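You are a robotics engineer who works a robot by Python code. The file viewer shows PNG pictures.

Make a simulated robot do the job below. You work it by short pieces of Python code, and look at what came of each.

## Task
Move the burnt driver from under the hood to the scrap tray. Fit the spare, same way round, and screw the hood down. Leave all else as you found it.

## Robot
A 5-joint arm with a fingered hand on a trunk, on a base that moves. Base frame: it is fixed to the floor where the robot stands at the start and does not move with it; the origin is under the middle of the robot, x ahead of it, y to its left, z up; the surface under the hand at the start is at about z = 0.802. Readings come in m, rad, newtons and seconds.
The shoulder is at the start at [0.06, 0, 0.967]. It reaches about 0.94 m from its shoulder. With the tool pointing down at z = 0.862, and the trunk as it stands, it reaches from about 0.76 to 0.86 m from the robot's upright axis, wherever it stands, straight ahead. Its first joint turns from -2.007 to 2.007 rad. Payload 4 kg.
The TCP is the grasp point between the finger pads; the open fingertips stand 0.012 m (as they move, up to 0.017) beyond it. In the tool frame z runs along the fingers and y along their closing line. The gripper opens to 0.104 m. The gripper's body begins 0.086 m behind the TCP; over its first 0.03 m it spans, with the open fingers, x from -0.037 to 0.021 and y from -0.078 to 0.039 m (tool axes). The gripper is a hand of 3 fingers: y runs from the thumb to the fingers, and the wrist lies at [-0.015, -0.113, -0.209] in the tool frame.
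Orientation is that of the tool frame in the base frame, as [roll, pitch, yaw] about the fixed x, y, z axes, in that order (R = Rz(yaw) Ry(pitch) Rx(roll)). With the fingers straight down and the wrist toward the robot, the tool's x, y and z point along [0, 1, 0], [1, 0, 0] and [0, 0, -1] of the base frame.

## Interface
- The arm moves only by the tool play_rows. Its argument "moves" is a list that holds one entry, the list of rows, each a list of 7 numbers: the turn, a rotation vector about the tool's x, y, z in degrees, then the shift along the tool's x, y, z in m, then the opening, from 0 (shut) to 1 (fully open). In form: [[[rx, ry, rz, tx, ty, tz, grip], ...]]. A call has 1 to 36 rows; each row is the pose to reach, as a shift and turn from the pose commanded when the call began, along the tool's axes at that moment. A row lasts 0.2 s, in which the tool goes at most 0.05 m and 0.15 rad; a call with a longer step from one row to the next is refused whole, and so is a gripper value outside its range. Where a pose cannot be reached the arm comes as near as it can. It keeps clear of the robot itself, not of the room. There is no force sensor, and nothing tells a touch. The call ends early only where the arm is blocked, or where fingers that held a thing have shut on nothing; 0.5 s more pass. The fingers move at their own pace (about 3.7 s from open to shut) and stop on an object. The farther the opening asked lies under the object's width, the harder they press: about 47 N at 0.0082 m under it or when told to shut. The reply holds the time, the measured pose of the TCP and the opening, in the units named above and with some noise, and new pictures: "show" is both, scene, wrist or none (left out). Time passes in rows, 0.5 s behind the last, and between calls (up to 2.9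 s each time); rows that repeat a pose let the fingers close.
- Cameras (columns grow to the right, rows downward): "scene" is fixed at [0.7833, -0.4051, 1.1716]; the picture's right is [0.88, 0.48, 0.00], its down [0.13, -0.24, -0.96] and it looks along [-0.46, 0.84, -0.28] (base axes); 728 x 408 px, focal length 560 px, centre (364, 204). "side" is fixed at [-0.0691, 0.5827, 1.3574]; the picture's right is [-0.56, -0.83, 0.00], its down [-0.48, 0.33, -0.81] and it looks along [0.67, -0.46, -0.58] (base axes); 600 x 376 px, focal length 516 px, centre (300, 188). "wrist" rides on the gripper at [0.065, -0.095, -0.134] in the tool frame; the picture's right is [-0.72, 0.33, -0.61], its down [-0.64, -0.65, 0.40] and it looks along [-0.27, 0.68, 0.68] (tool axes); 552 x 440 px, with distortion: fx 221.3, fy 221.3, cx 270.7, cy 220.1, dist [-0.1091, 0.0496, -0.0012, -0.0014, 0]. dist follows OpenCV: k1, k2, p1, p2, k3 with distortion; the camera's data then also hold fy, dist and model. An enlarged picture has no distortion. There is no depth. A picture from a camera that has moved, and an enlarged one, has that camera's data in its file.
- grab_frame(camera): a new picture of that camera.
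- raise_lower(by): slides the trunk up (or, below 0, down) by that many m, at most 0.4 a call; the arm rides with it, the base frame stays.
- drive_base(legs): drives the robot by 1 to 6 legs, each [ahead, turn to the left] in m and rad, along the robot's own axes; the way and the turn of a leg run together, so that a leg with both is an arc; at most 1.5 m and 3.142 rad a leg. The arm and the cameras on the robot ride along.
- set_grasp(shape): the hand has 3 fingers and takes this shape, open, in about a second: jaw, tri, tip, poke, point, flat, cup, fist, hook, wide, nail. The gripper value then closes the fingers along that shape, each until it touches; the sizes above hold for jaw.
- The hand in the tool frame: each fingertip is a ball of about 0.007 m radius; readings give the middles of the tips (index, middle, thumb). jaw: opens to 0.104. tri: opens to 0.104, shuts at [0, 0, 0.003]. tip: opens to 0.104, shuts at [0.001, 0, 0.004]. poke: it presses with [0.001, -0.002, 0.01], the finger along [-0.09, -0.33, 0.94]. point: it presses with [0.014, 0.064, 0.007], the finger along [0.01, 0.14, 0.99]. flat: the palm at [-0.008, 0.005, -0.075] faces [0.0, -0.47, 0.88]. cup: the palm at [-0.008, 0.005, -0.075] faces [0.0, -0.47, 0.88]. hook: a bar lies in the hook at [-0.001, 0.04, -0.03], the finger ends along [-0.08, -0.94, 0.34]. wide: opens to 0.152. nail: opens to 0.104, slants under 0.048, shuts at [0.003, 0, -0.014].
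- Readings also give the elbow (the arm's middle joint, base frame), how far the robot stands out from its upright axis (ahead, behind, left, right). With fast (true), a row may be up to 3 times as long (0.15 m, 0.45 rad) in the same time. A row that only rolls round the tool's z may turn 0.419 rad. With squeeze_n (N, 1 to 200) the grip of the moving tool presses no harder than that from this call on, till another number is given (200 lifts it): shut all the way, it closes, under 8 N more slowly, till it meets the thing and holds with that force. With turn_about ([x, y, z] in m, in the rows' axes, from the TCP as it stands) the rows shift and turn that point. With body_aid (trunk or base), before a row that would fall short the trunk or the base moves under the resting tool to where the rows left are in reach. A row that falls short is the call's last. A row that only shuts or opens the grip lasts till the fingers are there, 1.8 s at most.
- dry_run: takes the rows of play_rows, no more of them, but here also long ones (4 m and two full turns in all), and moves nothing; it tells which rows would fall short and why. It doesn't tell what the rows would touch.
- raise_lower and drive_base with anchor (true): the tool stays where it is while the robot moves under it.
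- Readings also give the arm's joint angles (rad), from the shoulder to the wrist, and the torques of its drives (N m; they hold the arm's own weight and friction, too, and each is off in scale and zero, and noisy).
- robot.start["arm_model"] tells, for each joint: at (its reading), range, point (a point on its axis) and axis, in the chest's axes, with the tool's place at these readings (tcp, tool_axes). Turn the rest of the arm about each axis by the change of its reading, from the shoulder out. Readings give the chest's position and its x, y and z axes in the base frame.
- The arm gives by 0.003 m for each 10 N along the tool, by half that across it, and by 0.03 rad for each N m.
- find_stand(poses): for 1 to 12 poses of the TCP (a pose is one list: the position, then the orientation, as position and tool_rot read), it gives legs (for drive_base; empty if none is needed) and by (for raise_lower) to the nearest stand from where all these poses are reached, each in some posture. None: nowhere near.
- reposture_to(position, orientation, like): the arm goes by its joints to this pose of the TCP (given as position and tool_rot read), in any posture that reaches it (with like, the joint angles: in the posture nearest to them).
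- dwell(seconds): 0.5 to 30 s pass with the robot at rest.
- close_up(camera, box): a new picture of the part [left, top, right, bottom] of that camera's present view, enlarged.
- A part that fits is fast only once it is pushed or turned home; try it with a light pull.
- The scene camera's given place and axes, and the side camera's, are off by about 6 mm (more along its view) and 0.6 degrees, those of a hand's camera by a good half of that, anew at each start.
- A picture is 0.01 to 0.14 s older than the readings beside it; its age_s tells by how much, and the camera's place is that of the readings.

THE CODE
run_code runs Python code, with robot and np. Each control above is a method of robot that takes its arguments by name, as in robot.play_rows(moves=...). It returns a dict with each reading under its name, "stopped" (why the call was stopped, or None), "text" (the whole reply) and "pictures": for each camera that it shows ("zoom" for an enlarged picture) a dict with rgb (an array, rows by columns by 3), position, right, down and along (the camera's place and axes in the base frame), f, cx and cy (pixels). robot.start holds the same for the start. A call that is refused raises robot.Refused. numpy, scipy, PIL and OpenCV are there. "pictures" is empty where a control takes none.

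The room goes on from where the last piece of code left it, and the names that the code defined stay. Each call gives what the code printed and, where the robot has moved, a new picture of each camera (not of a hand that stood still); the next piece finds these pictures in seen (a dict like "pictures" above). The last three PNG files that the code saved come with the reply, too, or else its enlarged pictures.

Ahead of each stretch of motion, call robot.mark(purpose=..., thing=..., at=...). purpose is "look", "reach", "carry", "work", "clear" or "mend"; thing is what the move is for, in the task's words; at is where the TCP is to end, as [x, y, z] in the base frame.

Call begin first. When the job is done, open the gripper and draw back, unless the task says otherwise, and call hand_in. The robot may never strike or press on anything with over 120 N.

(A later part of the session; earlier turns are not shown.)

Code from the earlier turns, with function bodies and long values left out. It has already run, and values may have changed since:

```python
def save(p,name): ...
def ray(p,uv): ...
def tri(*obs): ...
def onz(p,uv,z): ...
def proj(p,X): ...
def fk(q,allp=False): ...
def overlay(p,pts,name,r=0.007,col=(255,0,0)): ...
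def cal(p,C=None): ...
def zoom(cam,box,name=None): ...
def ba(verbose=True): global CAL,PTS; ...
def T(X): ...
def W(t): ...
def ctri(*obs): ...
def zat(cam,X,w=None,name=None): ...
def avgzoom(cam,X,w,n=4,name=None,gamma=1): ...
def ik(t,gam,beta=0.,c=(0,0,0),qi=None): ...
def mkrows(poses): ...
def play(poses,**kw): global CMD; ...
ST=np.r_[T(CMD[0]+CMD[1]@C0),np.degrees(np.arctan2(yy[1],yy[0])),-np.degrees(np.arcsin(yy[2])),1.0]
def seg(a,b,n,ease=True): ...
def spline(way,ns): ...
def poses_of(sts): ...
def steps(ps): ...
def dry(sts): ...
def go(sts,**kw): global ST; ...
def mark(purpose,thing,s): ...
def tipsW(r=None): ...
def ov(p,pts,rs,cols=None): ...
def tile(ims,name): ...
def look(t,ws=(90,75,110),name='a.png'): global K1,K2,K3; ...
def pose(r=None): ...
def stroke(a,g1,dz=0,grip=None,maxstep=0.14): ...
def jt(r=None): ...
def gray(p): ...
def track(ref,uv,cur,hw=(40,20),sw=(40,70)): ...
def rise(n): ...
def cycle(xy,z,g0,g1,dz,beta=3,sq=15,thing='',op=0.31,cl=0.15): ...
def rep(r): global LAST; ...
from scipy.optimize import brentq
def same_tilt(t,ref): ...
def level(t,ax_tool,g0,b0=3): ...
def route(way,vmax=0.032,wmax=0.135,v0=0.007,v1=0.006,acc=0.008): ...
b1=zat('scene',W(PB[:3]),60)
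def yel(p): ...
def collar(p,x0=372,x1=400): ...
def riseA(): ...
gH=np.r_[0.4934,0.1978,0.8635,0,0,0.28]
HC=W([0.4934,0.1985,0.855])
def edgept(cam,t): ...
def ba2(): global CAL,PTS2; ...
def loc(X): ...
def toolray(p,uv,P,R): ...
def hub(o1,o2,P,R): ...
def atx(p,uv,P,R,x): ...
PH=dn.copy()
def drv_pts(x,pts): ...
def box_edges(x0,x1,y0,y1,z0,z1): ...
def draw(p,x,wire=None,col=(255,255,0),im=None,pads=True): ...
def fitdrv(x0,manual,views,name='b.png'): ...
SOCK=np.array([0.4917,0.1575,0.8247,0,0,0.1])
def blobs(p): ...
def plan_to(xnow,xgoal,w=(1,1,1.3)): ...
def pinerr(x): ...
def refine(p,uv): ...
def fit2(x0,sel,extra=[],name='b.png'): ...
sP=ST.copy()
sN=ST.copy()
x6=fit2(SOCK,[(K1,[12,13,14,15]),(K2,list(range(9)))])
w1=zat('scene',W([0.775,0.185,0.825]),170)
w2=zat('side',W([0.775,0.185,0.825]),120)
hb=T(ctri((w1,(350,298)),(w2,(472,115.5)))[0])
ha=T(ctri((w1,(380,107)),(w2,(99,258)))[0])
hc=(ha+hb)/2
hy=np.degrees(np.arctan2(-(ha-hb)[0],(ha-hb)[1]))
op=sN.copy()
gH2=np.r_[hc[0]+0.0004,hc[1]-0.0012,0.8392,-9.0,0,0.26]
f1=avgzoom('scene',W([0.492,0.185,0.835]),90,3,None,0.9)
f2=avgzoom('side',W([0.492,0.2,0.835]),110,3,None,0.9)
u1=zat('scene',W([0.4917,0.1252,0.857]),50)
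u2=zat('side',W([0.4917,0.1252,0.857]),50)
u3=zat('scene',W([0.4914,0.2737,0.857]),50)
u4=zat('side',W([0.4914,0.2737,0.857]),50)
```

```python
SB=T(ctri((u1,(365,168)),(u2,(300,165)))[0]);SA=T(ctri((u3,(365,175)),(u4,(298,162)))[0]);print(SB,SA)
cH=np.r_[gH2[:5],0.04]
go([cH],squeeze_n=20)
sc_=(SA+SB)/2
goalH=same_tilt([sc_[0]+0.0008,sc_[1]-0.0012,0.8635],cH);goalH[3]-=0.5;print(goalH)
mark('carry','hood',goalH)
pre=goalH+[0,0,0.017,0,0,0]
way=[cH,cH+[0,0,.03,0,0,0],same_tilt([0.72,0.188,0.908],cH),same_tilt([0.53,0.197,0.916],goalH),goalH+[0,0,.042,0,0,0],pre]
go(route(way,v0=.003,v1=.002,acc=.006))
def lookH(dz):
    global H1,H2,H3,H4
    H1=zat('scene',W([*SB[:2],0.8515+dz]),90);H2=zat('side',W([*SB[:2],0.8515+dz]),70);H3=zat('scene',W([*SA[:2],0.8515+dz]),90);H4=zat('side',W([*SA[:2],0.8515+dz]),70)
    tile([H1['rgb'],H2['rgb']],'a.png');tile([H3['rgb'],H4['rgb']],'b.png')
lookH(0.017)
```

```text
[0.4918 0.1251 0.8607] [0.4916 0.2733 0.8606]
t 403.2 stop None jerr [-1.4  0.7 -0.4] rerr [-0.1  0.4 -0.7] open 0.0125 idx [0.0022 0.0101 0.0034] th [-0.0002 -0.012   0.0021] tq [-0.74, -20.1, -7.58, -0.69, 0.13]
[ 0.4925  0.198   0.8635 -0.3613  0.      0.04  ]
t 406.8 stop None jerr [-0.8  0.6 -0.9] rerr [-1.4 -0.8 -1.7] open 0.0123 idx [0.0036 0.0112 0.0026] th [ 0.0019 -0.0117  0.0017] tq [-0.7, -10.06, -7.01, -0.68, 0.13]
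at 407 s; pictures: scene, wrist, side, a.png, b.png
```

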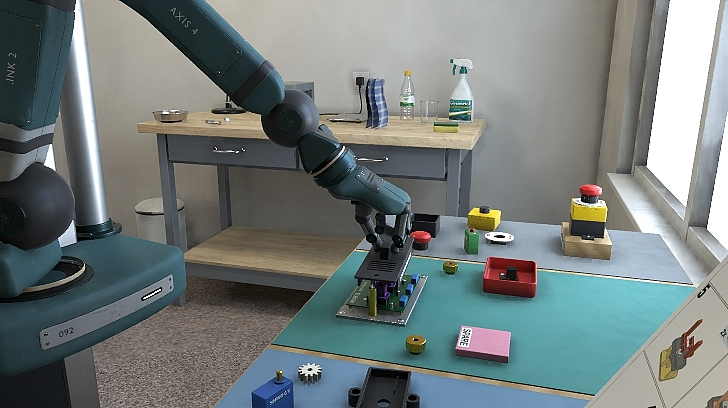

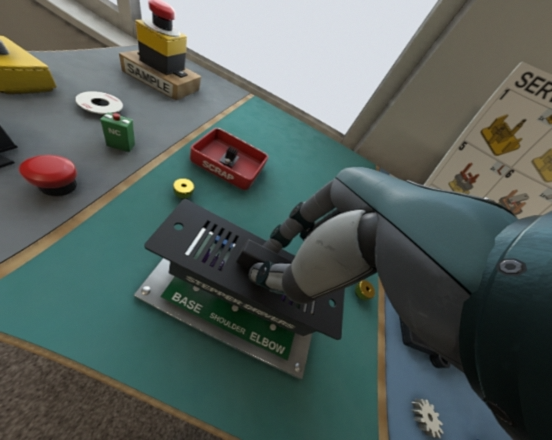

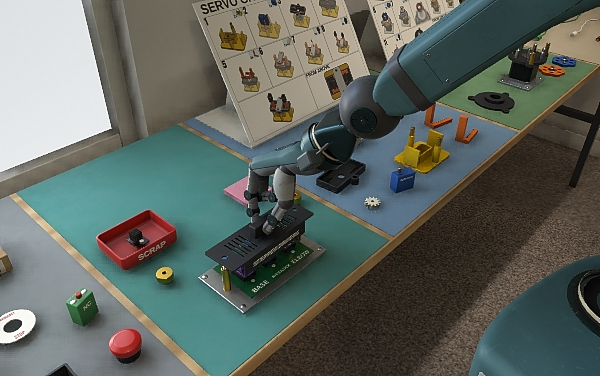

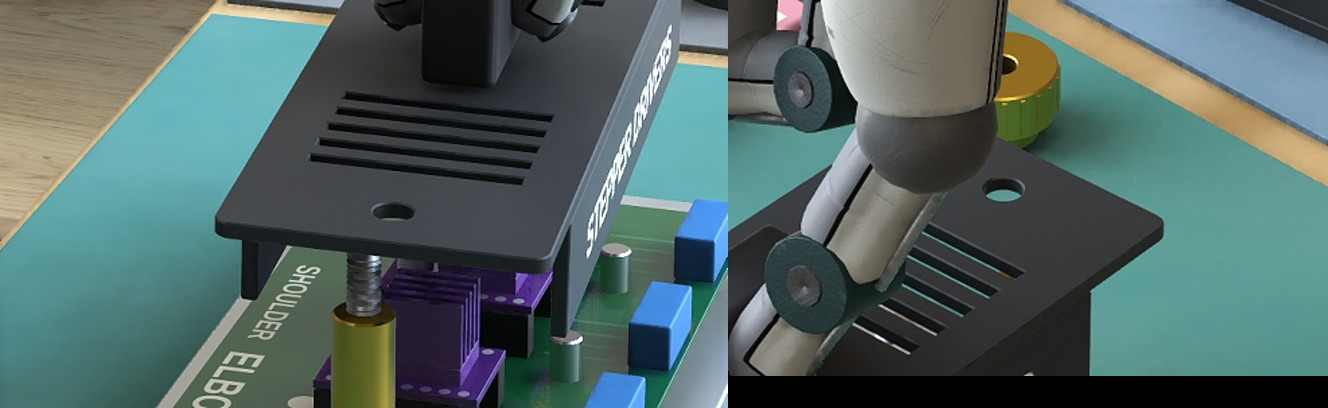

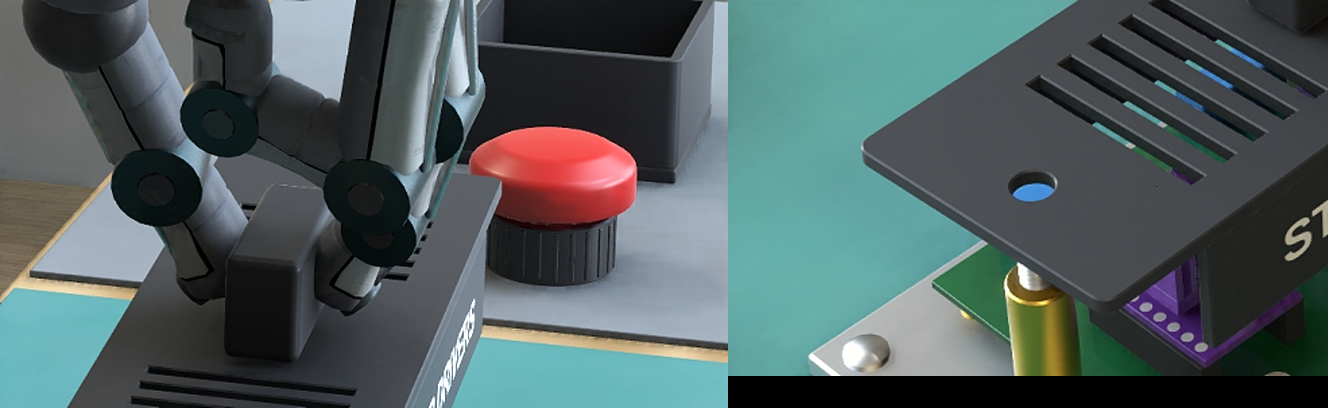

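```python
def hoodpose(b1,b2,a2):
    hb=ctri((H1,b1),(H2,b2))[0];o,d=ray(cal(H4),a2)
    s0=(0.86-o[2])/d[2];s=brentq(lambda s:np.linalg.norm(o+s*d-hb)-0.1482,s0-0.04,s0+0.03);ha=o+s*d
    hb,ha=T(hb),T(ha);print('B err',(hb-SB)*1000,'A err',(ha-SA)*1000)
    d=ha-hb;return np.r_[(ha+hb)/2,np.degrees(np.arcsin(d[2]/0.1482)),0,np.degrees(np.arctan2(-d[0],d[1]))]
xh=hoodpose((393.5,211),(276,189),(304.5,186));print(xh)
print('corner A',T(ctri((H3,(500,181)),(H4,(135,146)))[0]),'corner B',T(ctri((H1,(216,219)),(H2,(435,222)))[0]))
s=plan_to(xh,np.r_[sc_[:2],0.8675,0,0,0.08],w=(0.1,1,3));print(s-ST)
```

```text
B err [4.531  1.7513 6.2977] A err [-3.2198  1.4546 11.4626]
[0.4924 0.2008 0.8696 1.9646 0.     3.062 ]
corner A [0.5163 0.2869 0.8713] corner B [0.4687 0.1145 0.8672]
plan [ 0.4917  0.1959  0.8783 -3.3356  0.1572] resid deg [4.3854 0.019  0.0042]
[-0.0008 -0.0021 -0.0022 -2.9743  0.1572  0.    ]
at 407 s; pictures: none, as the robot has not moved
```

```python
s=plan_to(xh,np.r_[sc_[:2],0.8712,0,0,0.08],w=(0.1,1,3))
go(seg(ST,s,3));lookH(0.017)
```

```text
plan [ 0.4917  0.1959  0.882  -3.3356  0.1572] resid deg [4.3854 0.019  0.0042]
t 407.8 stop None jerr [-0.5  0.4  0.2] rerr [-1.5 -0.2 -0.6] open 0.0124 idx [0.0036 0.0112 0.0026] th [ 0.0037 -0.0115  0.0023] tq [-0.61, -9.15, -6.31, -0.67, 0.18]
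at 408 s; pictures: scene, wrist, side, a.png, b.png
```

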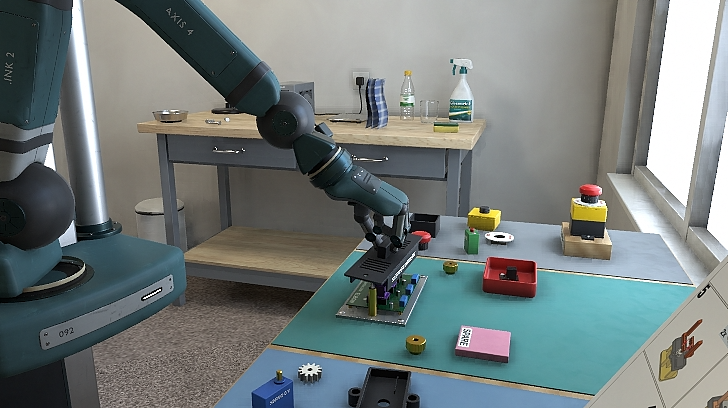

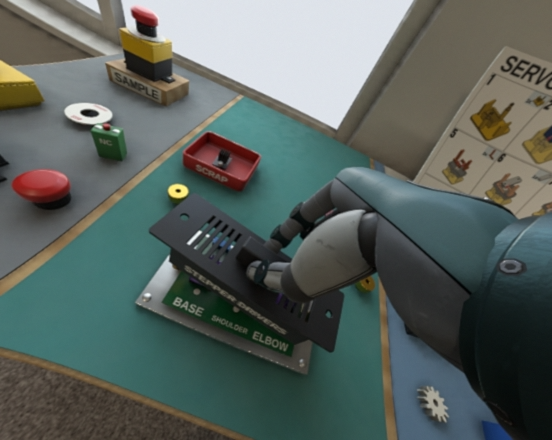

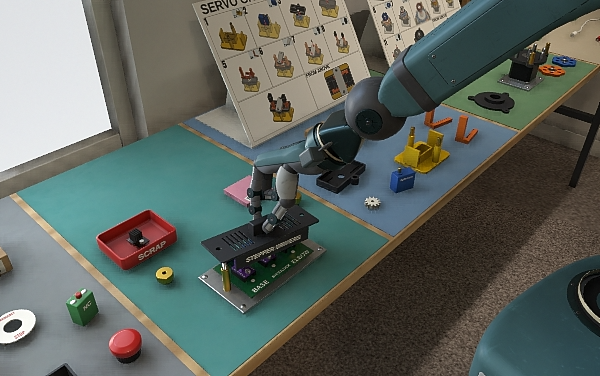

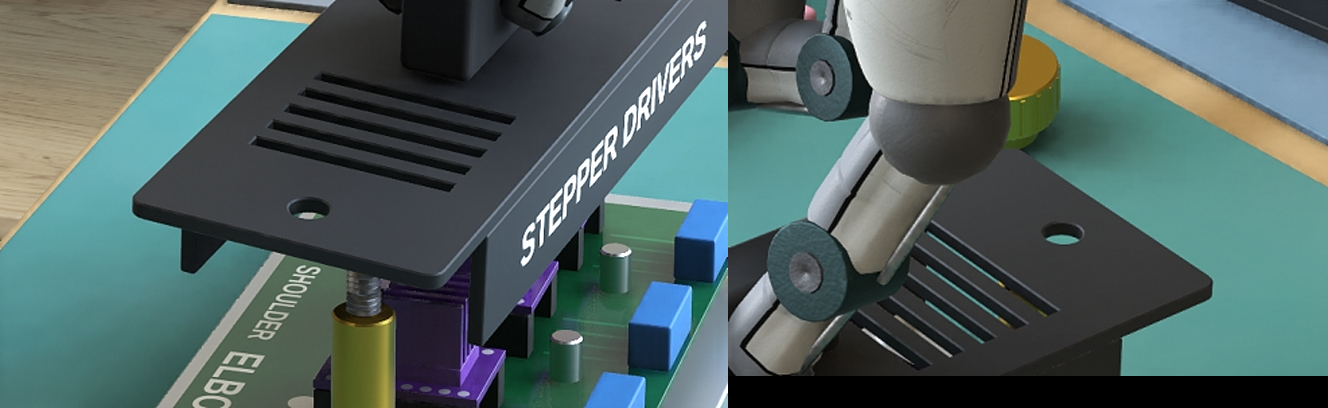

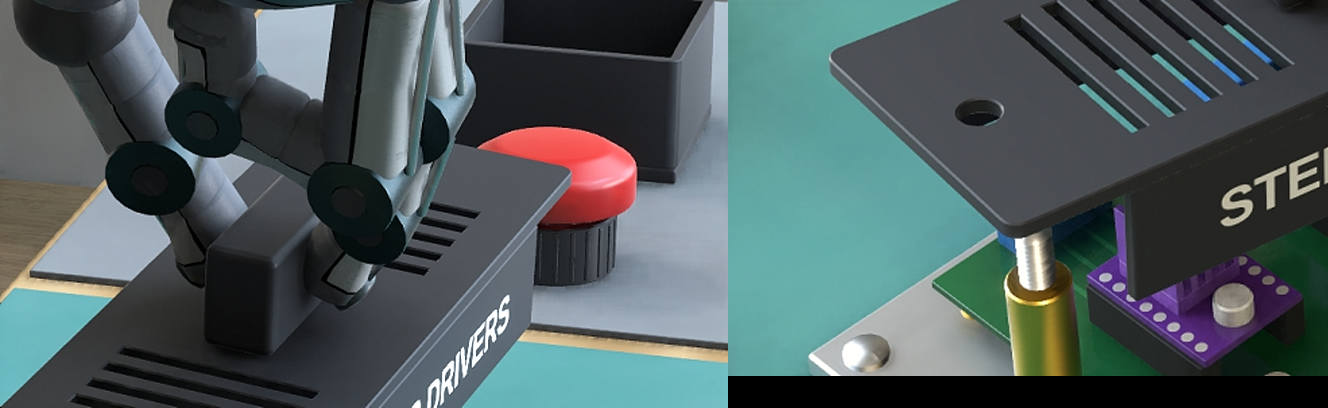

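```python
xh=hoodpose((309,208),(335,233),(251,112));print(xh)
print('corner A',T(ctri((H3,(570,170)),(H4,(103,55)))[0]),'corner B',T(ctri((H1,(134,201)),(H2,(484,281)))[0]))
old=(H1,H2);lookH(0.017)
print(np.abs(gray(old[0])-gray(H1)).mean())
look(ST[:3],(80,65,100),'c.png')
print(LAST['text'])
```

```text
B err [-10.6098   2.3801   4.7493] A err [10.5079  0.3028 17.9774]
[ 0.4917  0.2005  0.872   5.0882  0.     -8.1617]
corner A [0.5316 0.2804 0.8773] corner B [0.4521 0.1201 0.8662]
0.7857236
time: 407.8
position: [0.4357, 0.2974, 0.885]
tool_rot: [-3.132, -0.362, 1.728]
opening: 0.0124
shape: tip
fingertips: [[0.0036, 0.0112, 0.0026], [-0.0085, -0.002, -0.0589], [0.0037, -0.0115, 0.0023]]
joint angles: [-0.604, 0.08, 0.0, 2.283, 0.0, 0.056, 0.564]
joint torques: [-0.61, -9.15, 0.15, -6.31, 0.1, -0.67, 0.18]
elbow: [0.1157, 0.038, 1.3021]
joints allow a turn about the tool's z of: [0.0, 0.0]
trunk travel left (down, up): [-0.48, 0.51]
robot x, y, heading: [0.0027, -0.0018, 0.006]
stands out: [0.487, 0.286, 0.326, 0.326]
chest position: [-0.0, 0.001, 0.9663]
chest axes: [[1.0, 0.0, -0.0001], [0.0, 1.0, -0.0001], [0.0001, 0.0001, 1.0]]
at 408 s; pictures: a.png, b.png, c.png
```

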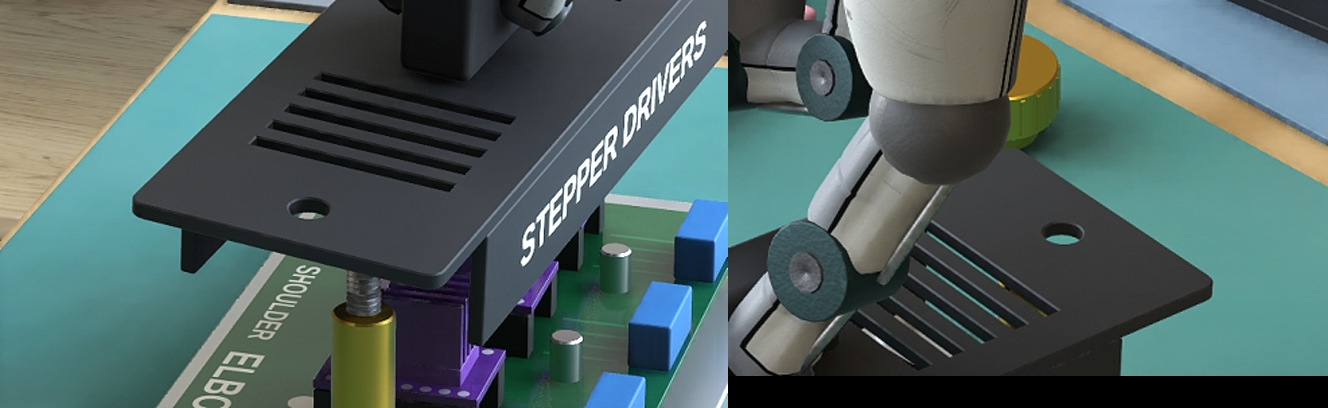

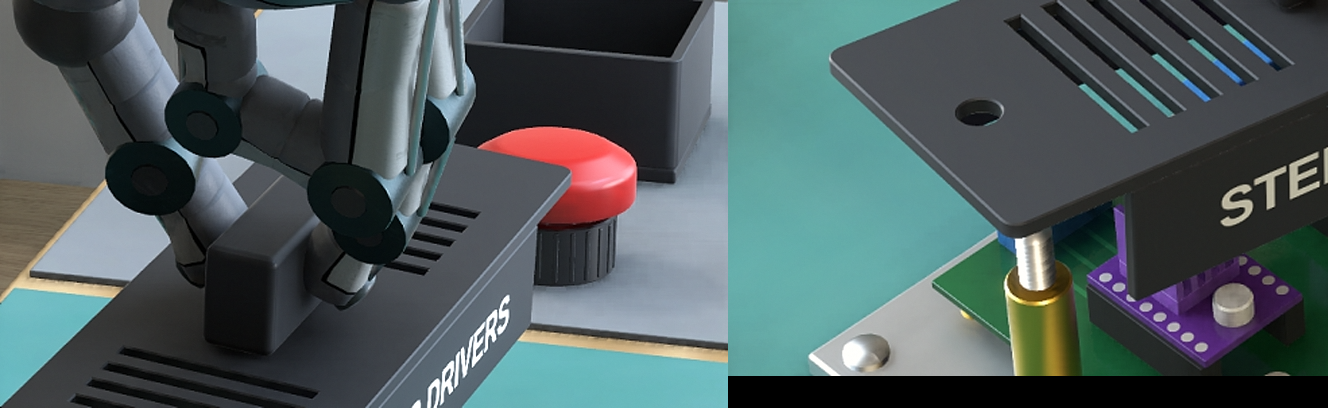

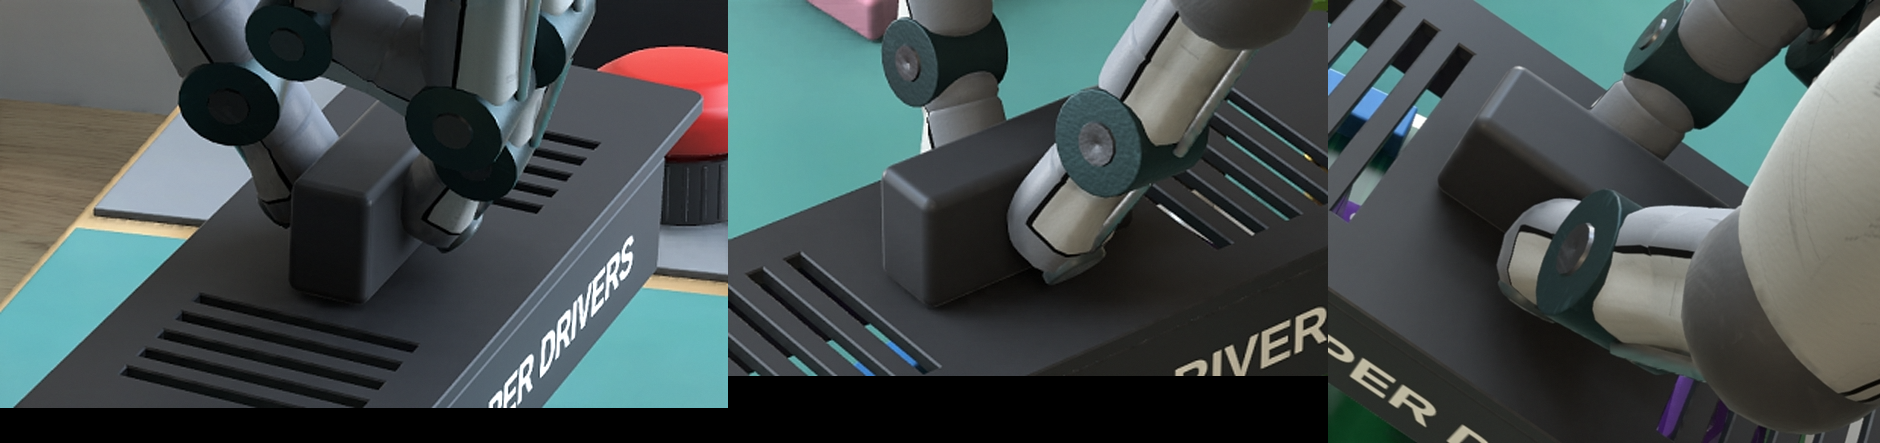

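```python
xh[4]=3.3
s=plan_to(xh,np.r_[sc_[:2],0.8725,0,0,-2.5],w=(0.1,1,3));s[4]=-2
mark('mend','hood',s)
go(seg(ST,s,4)+[s],squeeze_n=10);lookH(0.017)
```

```text
plan [ 0.4917  0.1953  0.8828  2.5339 -2.7407] resid deg [1.2355 0.0052 0.0012]
t 409.1 stop None jerr [ 0.2  0.3 -0.3] rerr [ 0.2  0.9 -1.4] open 0.0135 idx [0.0016 0.011  0.0035] th [ 0.0031 -0.0121  0.0034] tq [-0.69, -9.85, -6.46, -0.71, 0.18]
at 409 s; pictures: scene, wrist, side, a.png, b.png
```

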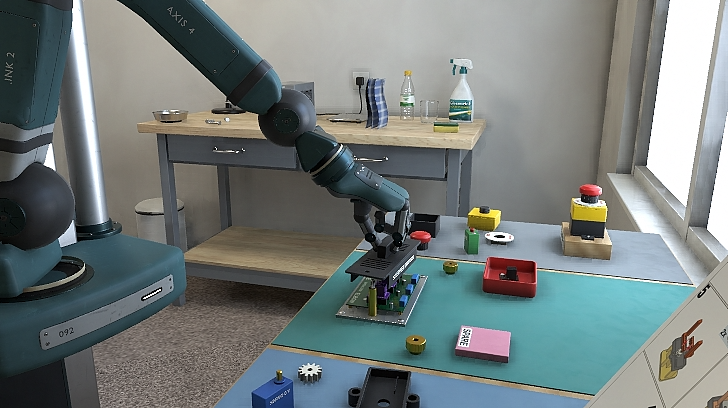

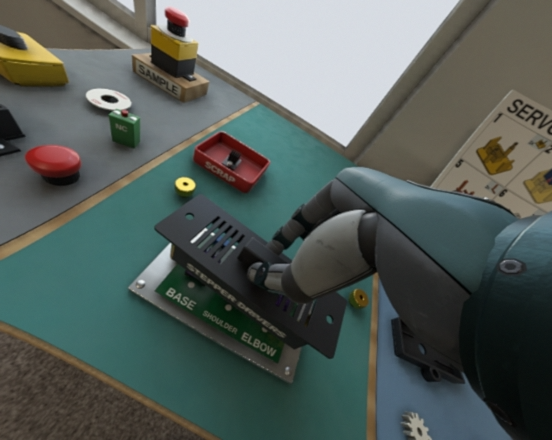

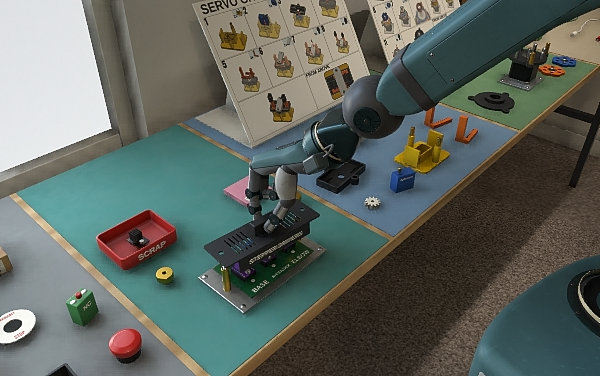

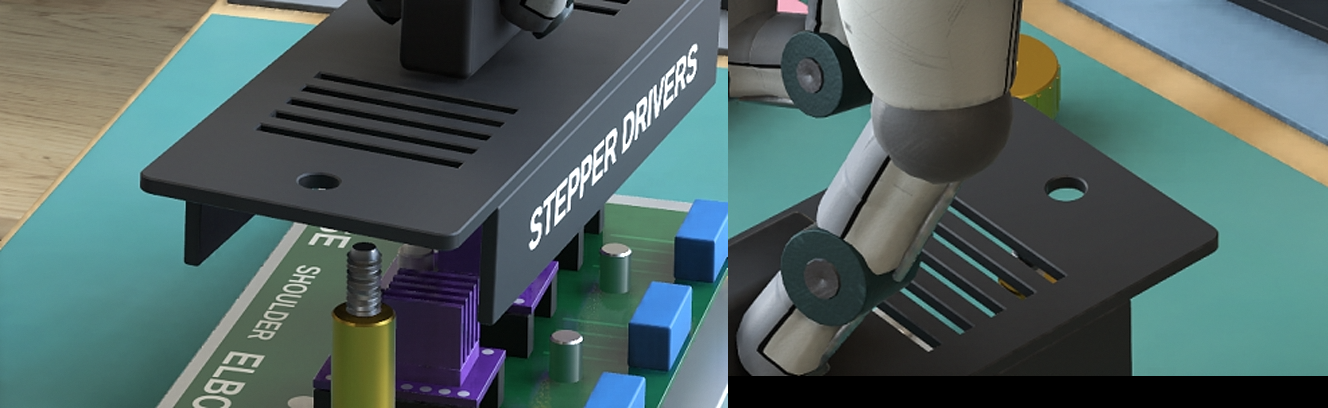

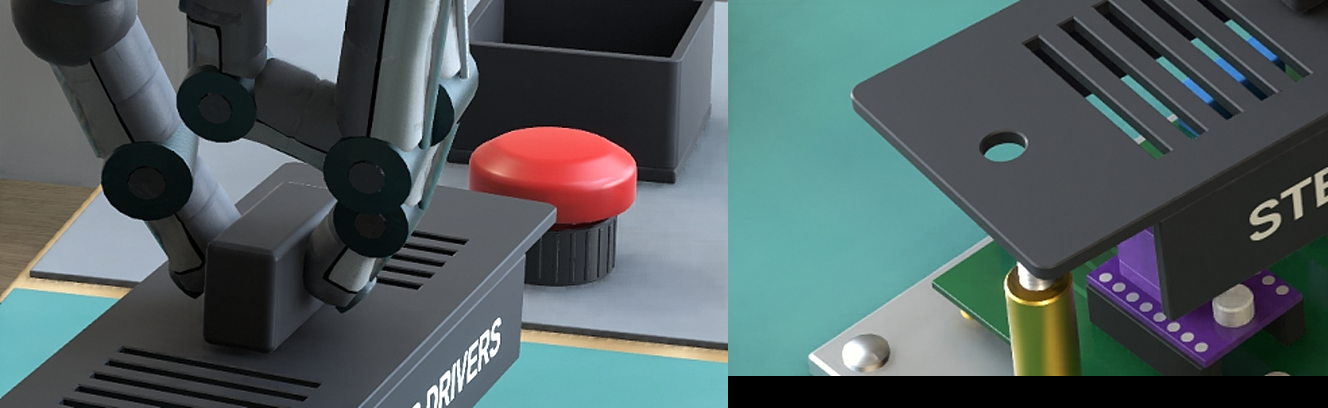

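```python
xh=hoodpose((319,181),(338.5,189),(275,146));print(xh)
r=robot.dwell(seconds=1.5);rep(r);lookH(0.017)
```

```text
B err [-7.968  -1.1785 11.3729] A err [ 8.411  -2.0708 10.3495]
[ 0.4919  0.1976  0.8715 -0.4283  0.     -6.2828]
t 410.6 stop None jerr [-0.6  1.  -0.8] rerr [ 0.2  1.1 -1.5] open 0.0135 idx [0.0016 0.011  0.0035] th [ 0.0012 -0.0131  0.0033] tq [-0.63, -9.78, -6.64, -0.65, 0.13]
at 411 s; pictures: scene, wrist, side, a.png, b.png
```

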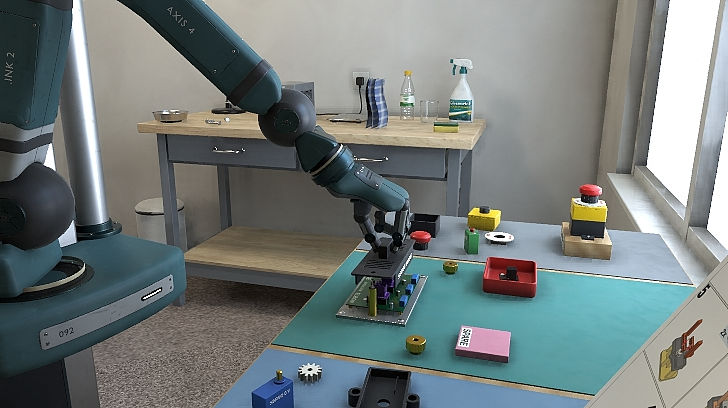

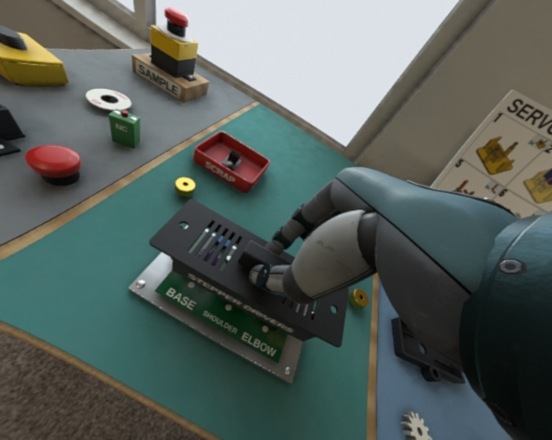

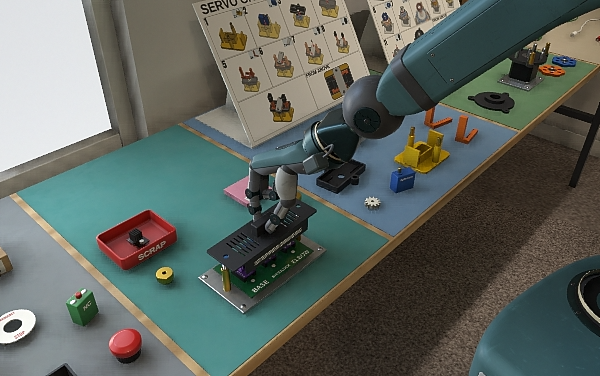

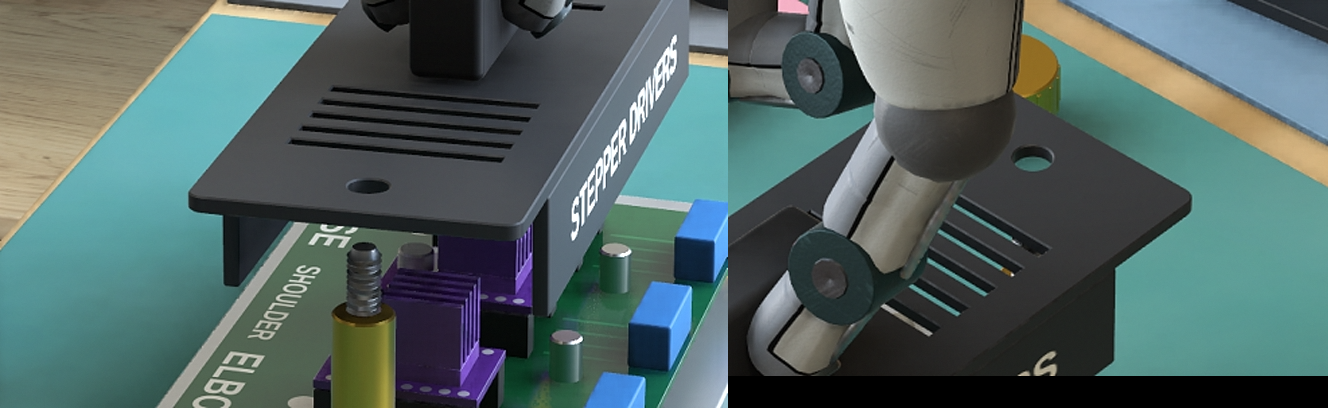

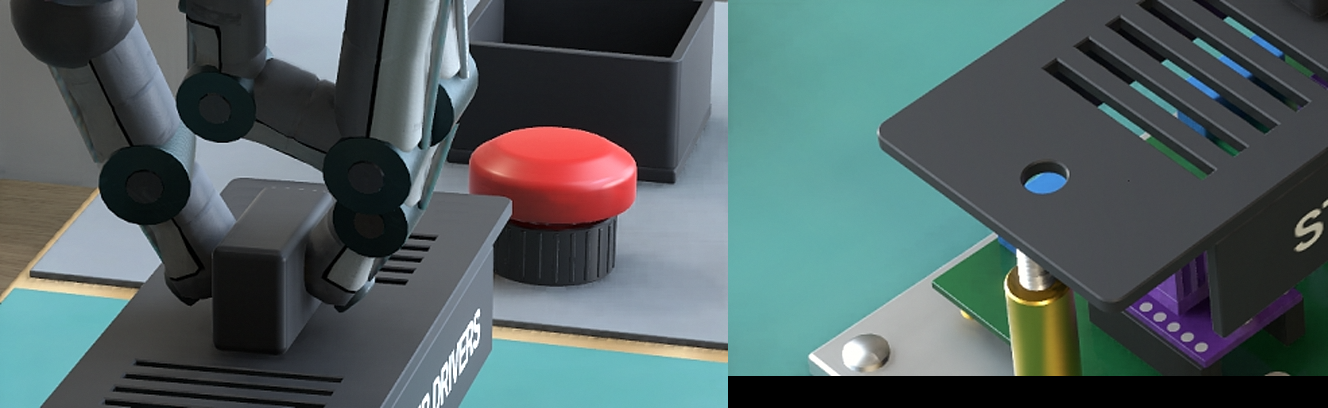

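```python
xh=hoodpose((368.5,186),(305,158),(317,177));print(xh)
cA=T(ctri((H3,(511,198)),(H4,(151,131)))[0]);cB=T(ctri((H1,(189,192)),(H2,(463,197)))[0]);print(cA,cB)
xh[4]=-np.degrees(((cA[2]-cB[2])-0.173*np.sin(np.radians(xh[3])))/0.057);print('pitch',xh[4])
s=plan_to(xh,np.r_[sc_[:2],0.8678,0,0,0.08],w=(0.1,1,3))
mark('carry','hood',s-[0,0,.016,0,0,0])
go(seg(ST,s,3)+[s]*2);lookH(0.017)
```

```text
B err [ 1.4531 -2.803  12.3468] A err [-0.8822 -2.8627  8.9686]
[ 0.492   0.1963  0.8713 -1.3388  0.      0.9654]
[0.5193 0.2817 0.8695] [0.465  0.1112 0.8729]
pitch -0.6144988450521932
plan [ 0.4915  0.198   0.8793  1.6277 -1.4092] resid deg [-0.5276 -0.0022 -0.0005]
t 411.7 stop None jerr [-0.6  0.6 -0.6] rerr [-0.1 -0.  -0.3] open 0.0136 idx [0.0016 0.011  0.0035] th [ 0.001  -0.0134  0.0021] tq [-0.87, -9.78, -6.56, -0.67, 0.07]
at 412 s; pictures: scene, wrist, side, a.png, b.png
```

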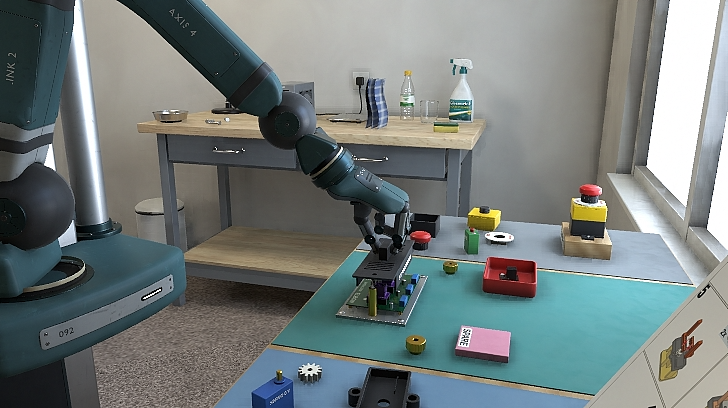

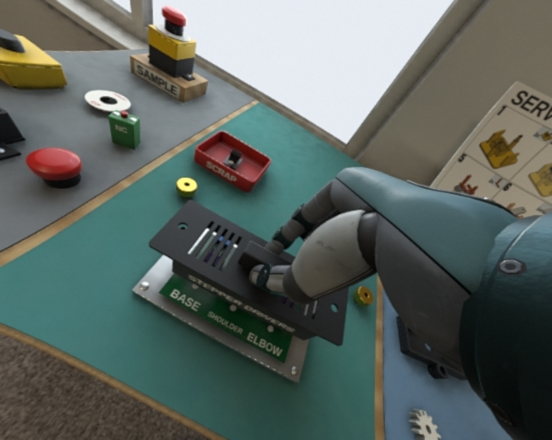

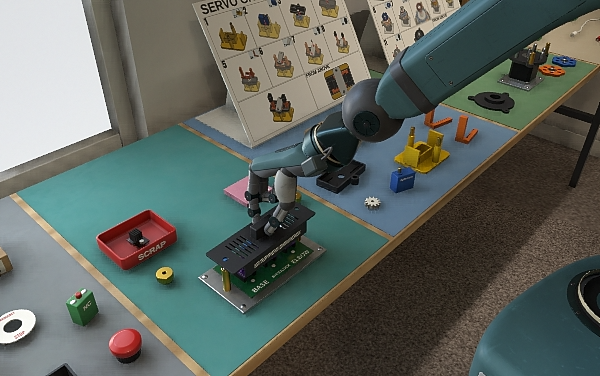

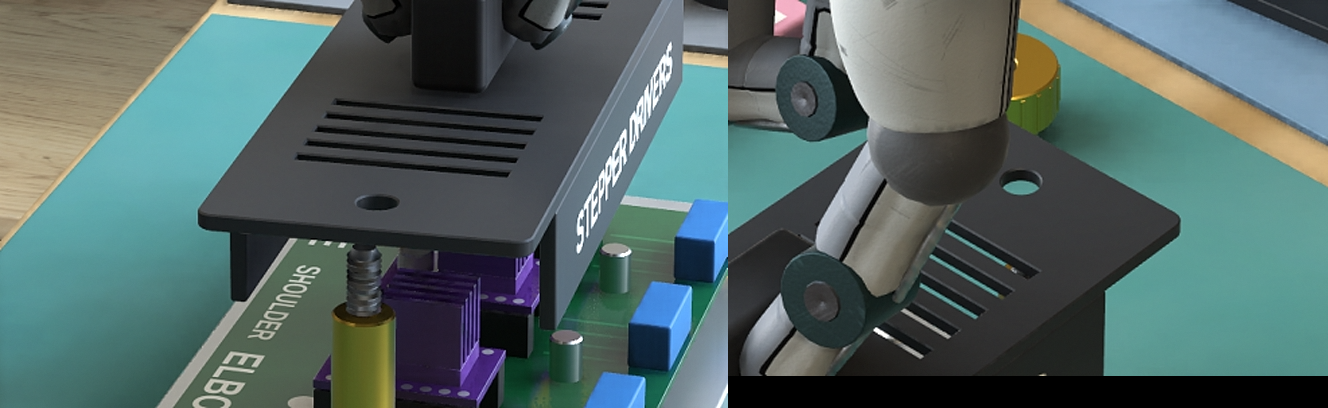

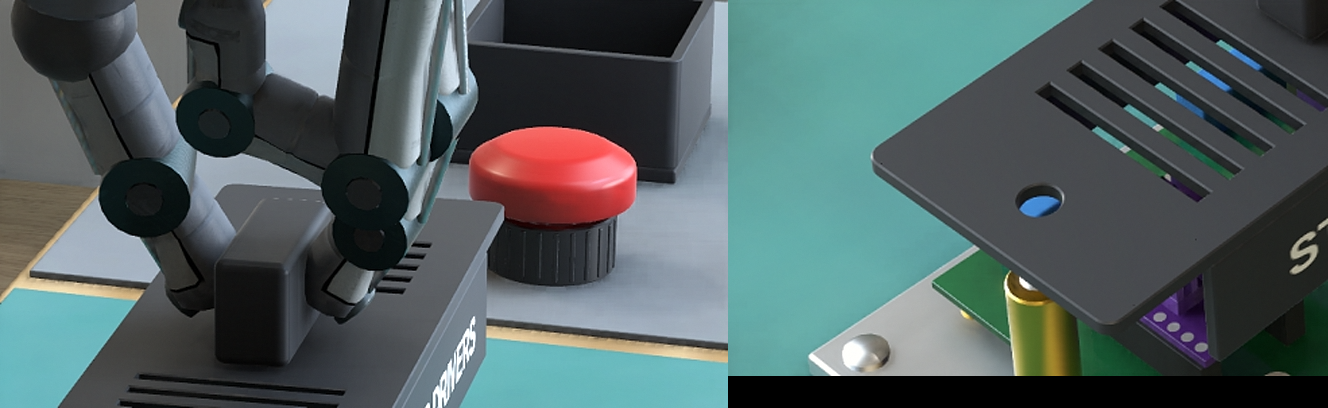

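```python
xh=hoodpose((376.5,202),(293,182),(312,200));print(xh)
s=plan_to(xh,np.r_[sc_[:2],0.8655,0,0,0.08],w=(0.1,1,3))
go(seg(ST,s,2)+[s]);lookH(0.015)
```

```text
B err [1.961  0.028  8.3053] A err [-2.725  -0.0554  7.0642]
[ 0.4913  0.1992  0.8684 -0.5124  0.      1.8743]
plan [ 0.4918  0.1977  0.8764 -0.2039 -1.3991] resid deg [1.0495 0.0044 0.001 ]
t 412.6 stop None jerr [-1.   1.4 -0.5] rerr [-0.6  1.  -0.9] open 0.0136 idx [0.0016 0.011  0.0035] th [ 0.001  -0.0134  0.0021] tq [-0.61, -10.19, -5.98, -0.7, 0.11]
at 413 s; pictures: scene, wrist, side, a.png, b.png
```

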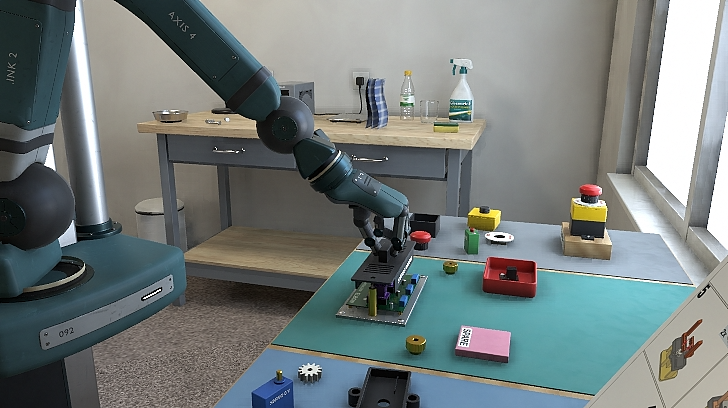

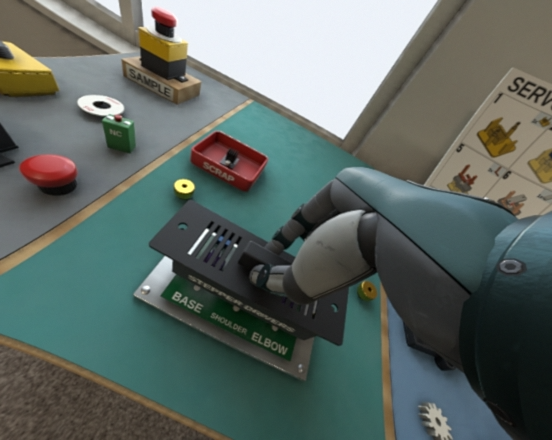

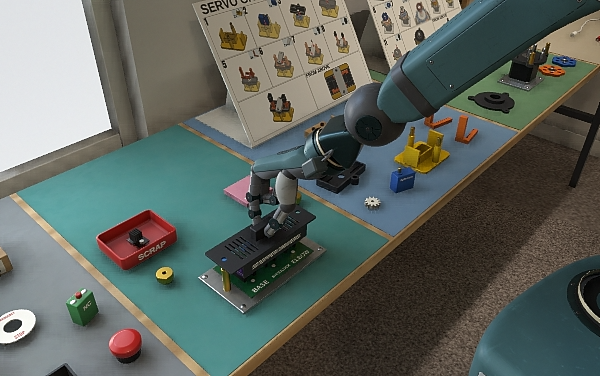

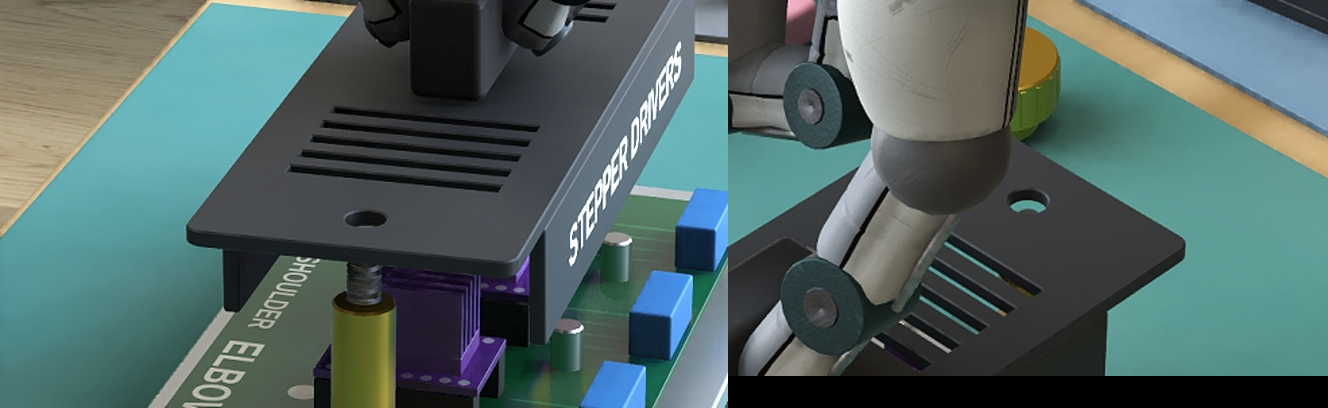

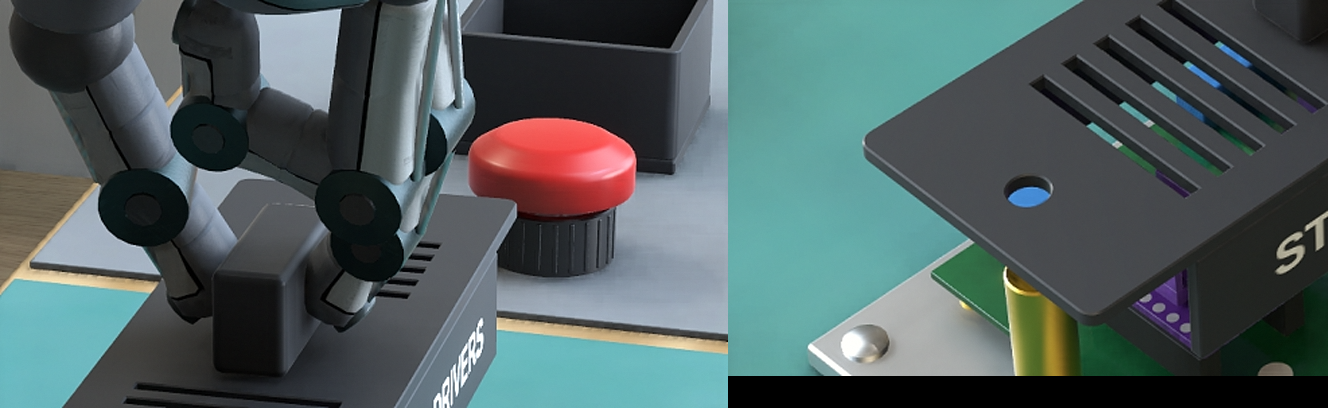

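```python
xh=hoodpose((365,218),(300,201),(300.5,191));print(xh)
d=sc_[:2]-xh[:2];assert np.abs(d).max()<0.001 and abs(xh[5]-0.08)<0.6
s0=ST.copy();s0[:2]+=d*0.7;dz=xh[2]-0.8515+0.0008
go([s0-[0,0,z,0,0,0] for z in(.0015,.003,.005,.008,.011,dz-.001,dz)]);lookH(0.003)
```

```text
B err [-0.0087  0.2038  3.1014] A err [-0.1748  0.1876  5.4735]
[0.4916 0.1994 0.865  0.8845 0.     0.1265]
t 414.2 stop None jerr [-2.1  1.2 -0.5] rerr [-1.5  0.9 -0.8] open 0.0133 idx [0.0016 0.011  0.0035] th [ 0.001  -0.0134  0.0021] tq [-1.05, -9.66, -6.03, -0.53, 0.13]
at 414 s; pictures: scene, wrist, side, a.png, b.png
```

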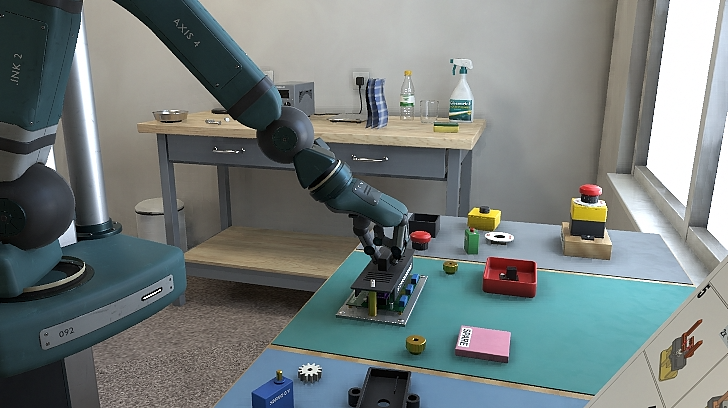

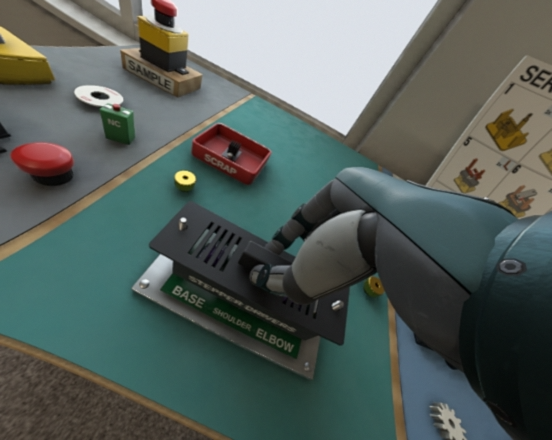

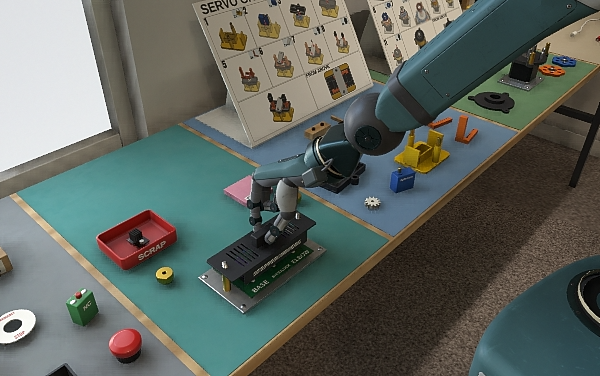

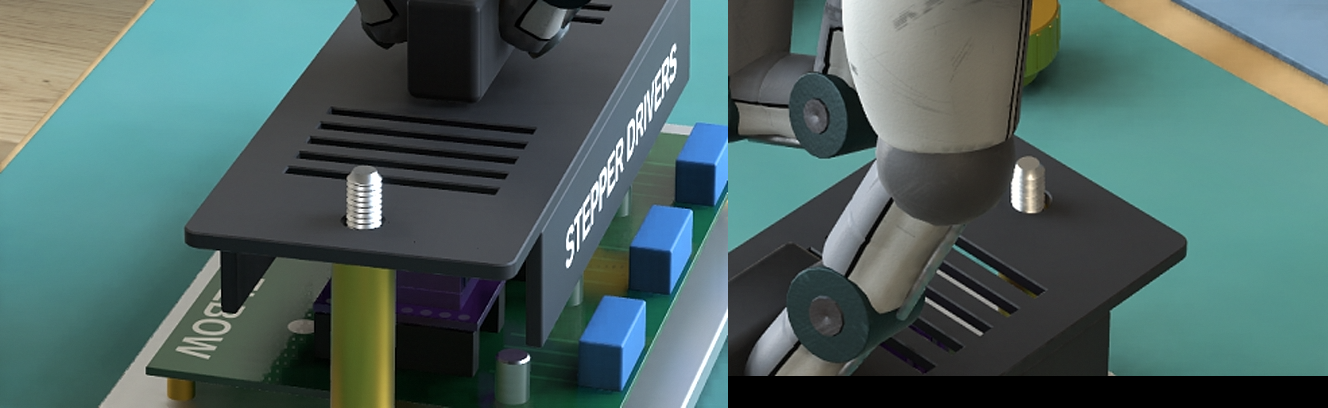

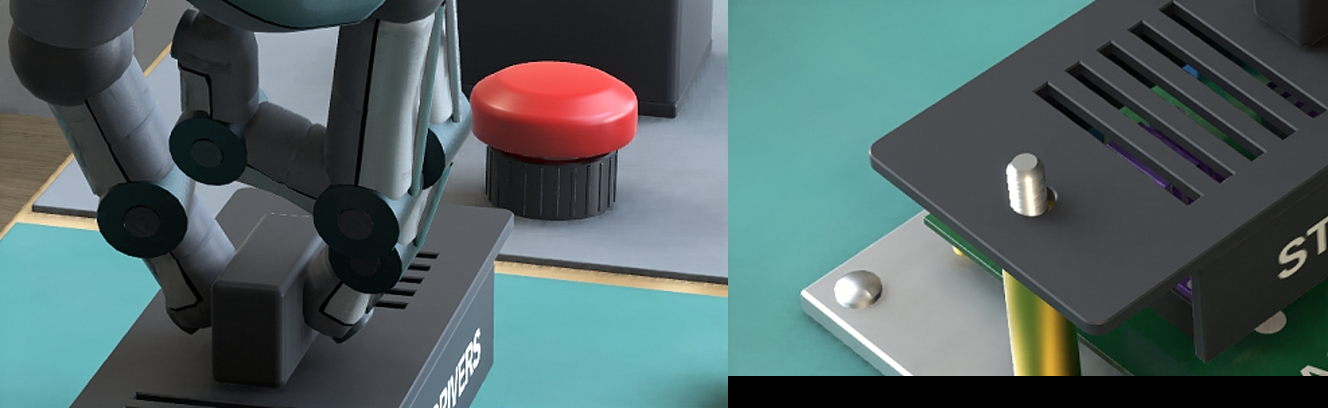

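```python
nb=zat('scene',W([0.568,0.054,0.815]),60);
d,sc2=track(b1,(359,141),nb,sw=(60,60));uvB=np.array([359,141])+d;tB=T(onz(cal(nb),uvB,0.8193));print(uvB,sc2,tB)
op=ST.copy();op[5]=0.3
mark('clear','hood',op);go([op])
TB='hood thumb nut at the ELBOW end'
atB=np.r_[SB[:2]+[0.0008,-0.0007],0.868,45,3.5,0.15]
gN=same_tilt([tB[0]+0.0007,tB[1]-0.0007,0.8147],atB);gN[5]=0.33;print(gN)
mark('reach',TB,gN)
go(route([op,op+[0,0,.02,0,0,0],np.r_[0.515,0.16,0.895,10,1,.33],np.r_[0.565,0.06,0.875,gN[3]-3,3.5,.33],gN+[0,0,.028,0,0,0],gN+[0,0,.003,0,0,0]],v0=.003,v1=.002))
look(ST[:3]-[0,0,.003])
w1=zat('scene',HC,150);w2=zat('side',HC,135);tile([w1['rgb'],w2['rgb']],'b.png')
```

```text
[360.0815 168.8732] 0.9922832 [0.5675 0.0532 0.8193]
t 415.7 stop None jerr [-2.1  1.2 -0.5] rerr [-1.5  1.  -0.7] open 0.0315 idx [-0.0001  0.0228  0.005 ] th [-0.0001 -0.0244  0.003 ] tq [-0.4, -9.66, -6.02, -0.61, 0.12]
[ 0.5682  0.0525  0.8147 34.6415  3.5     0.33  ]
t 418.6 stop None jerr [0.  0.5 0.1] rerr [-1.7  0.  -1.3] open 0.0342 idx [-0.0005  0.0238  0.0043] th [ 0.0007 -0.0254  0.0026] tq [-0.81, -12.36, -5.63, -0.57, 0.22]
at 419 s; pictures: scene, wrist, side, a.png, b.png
```

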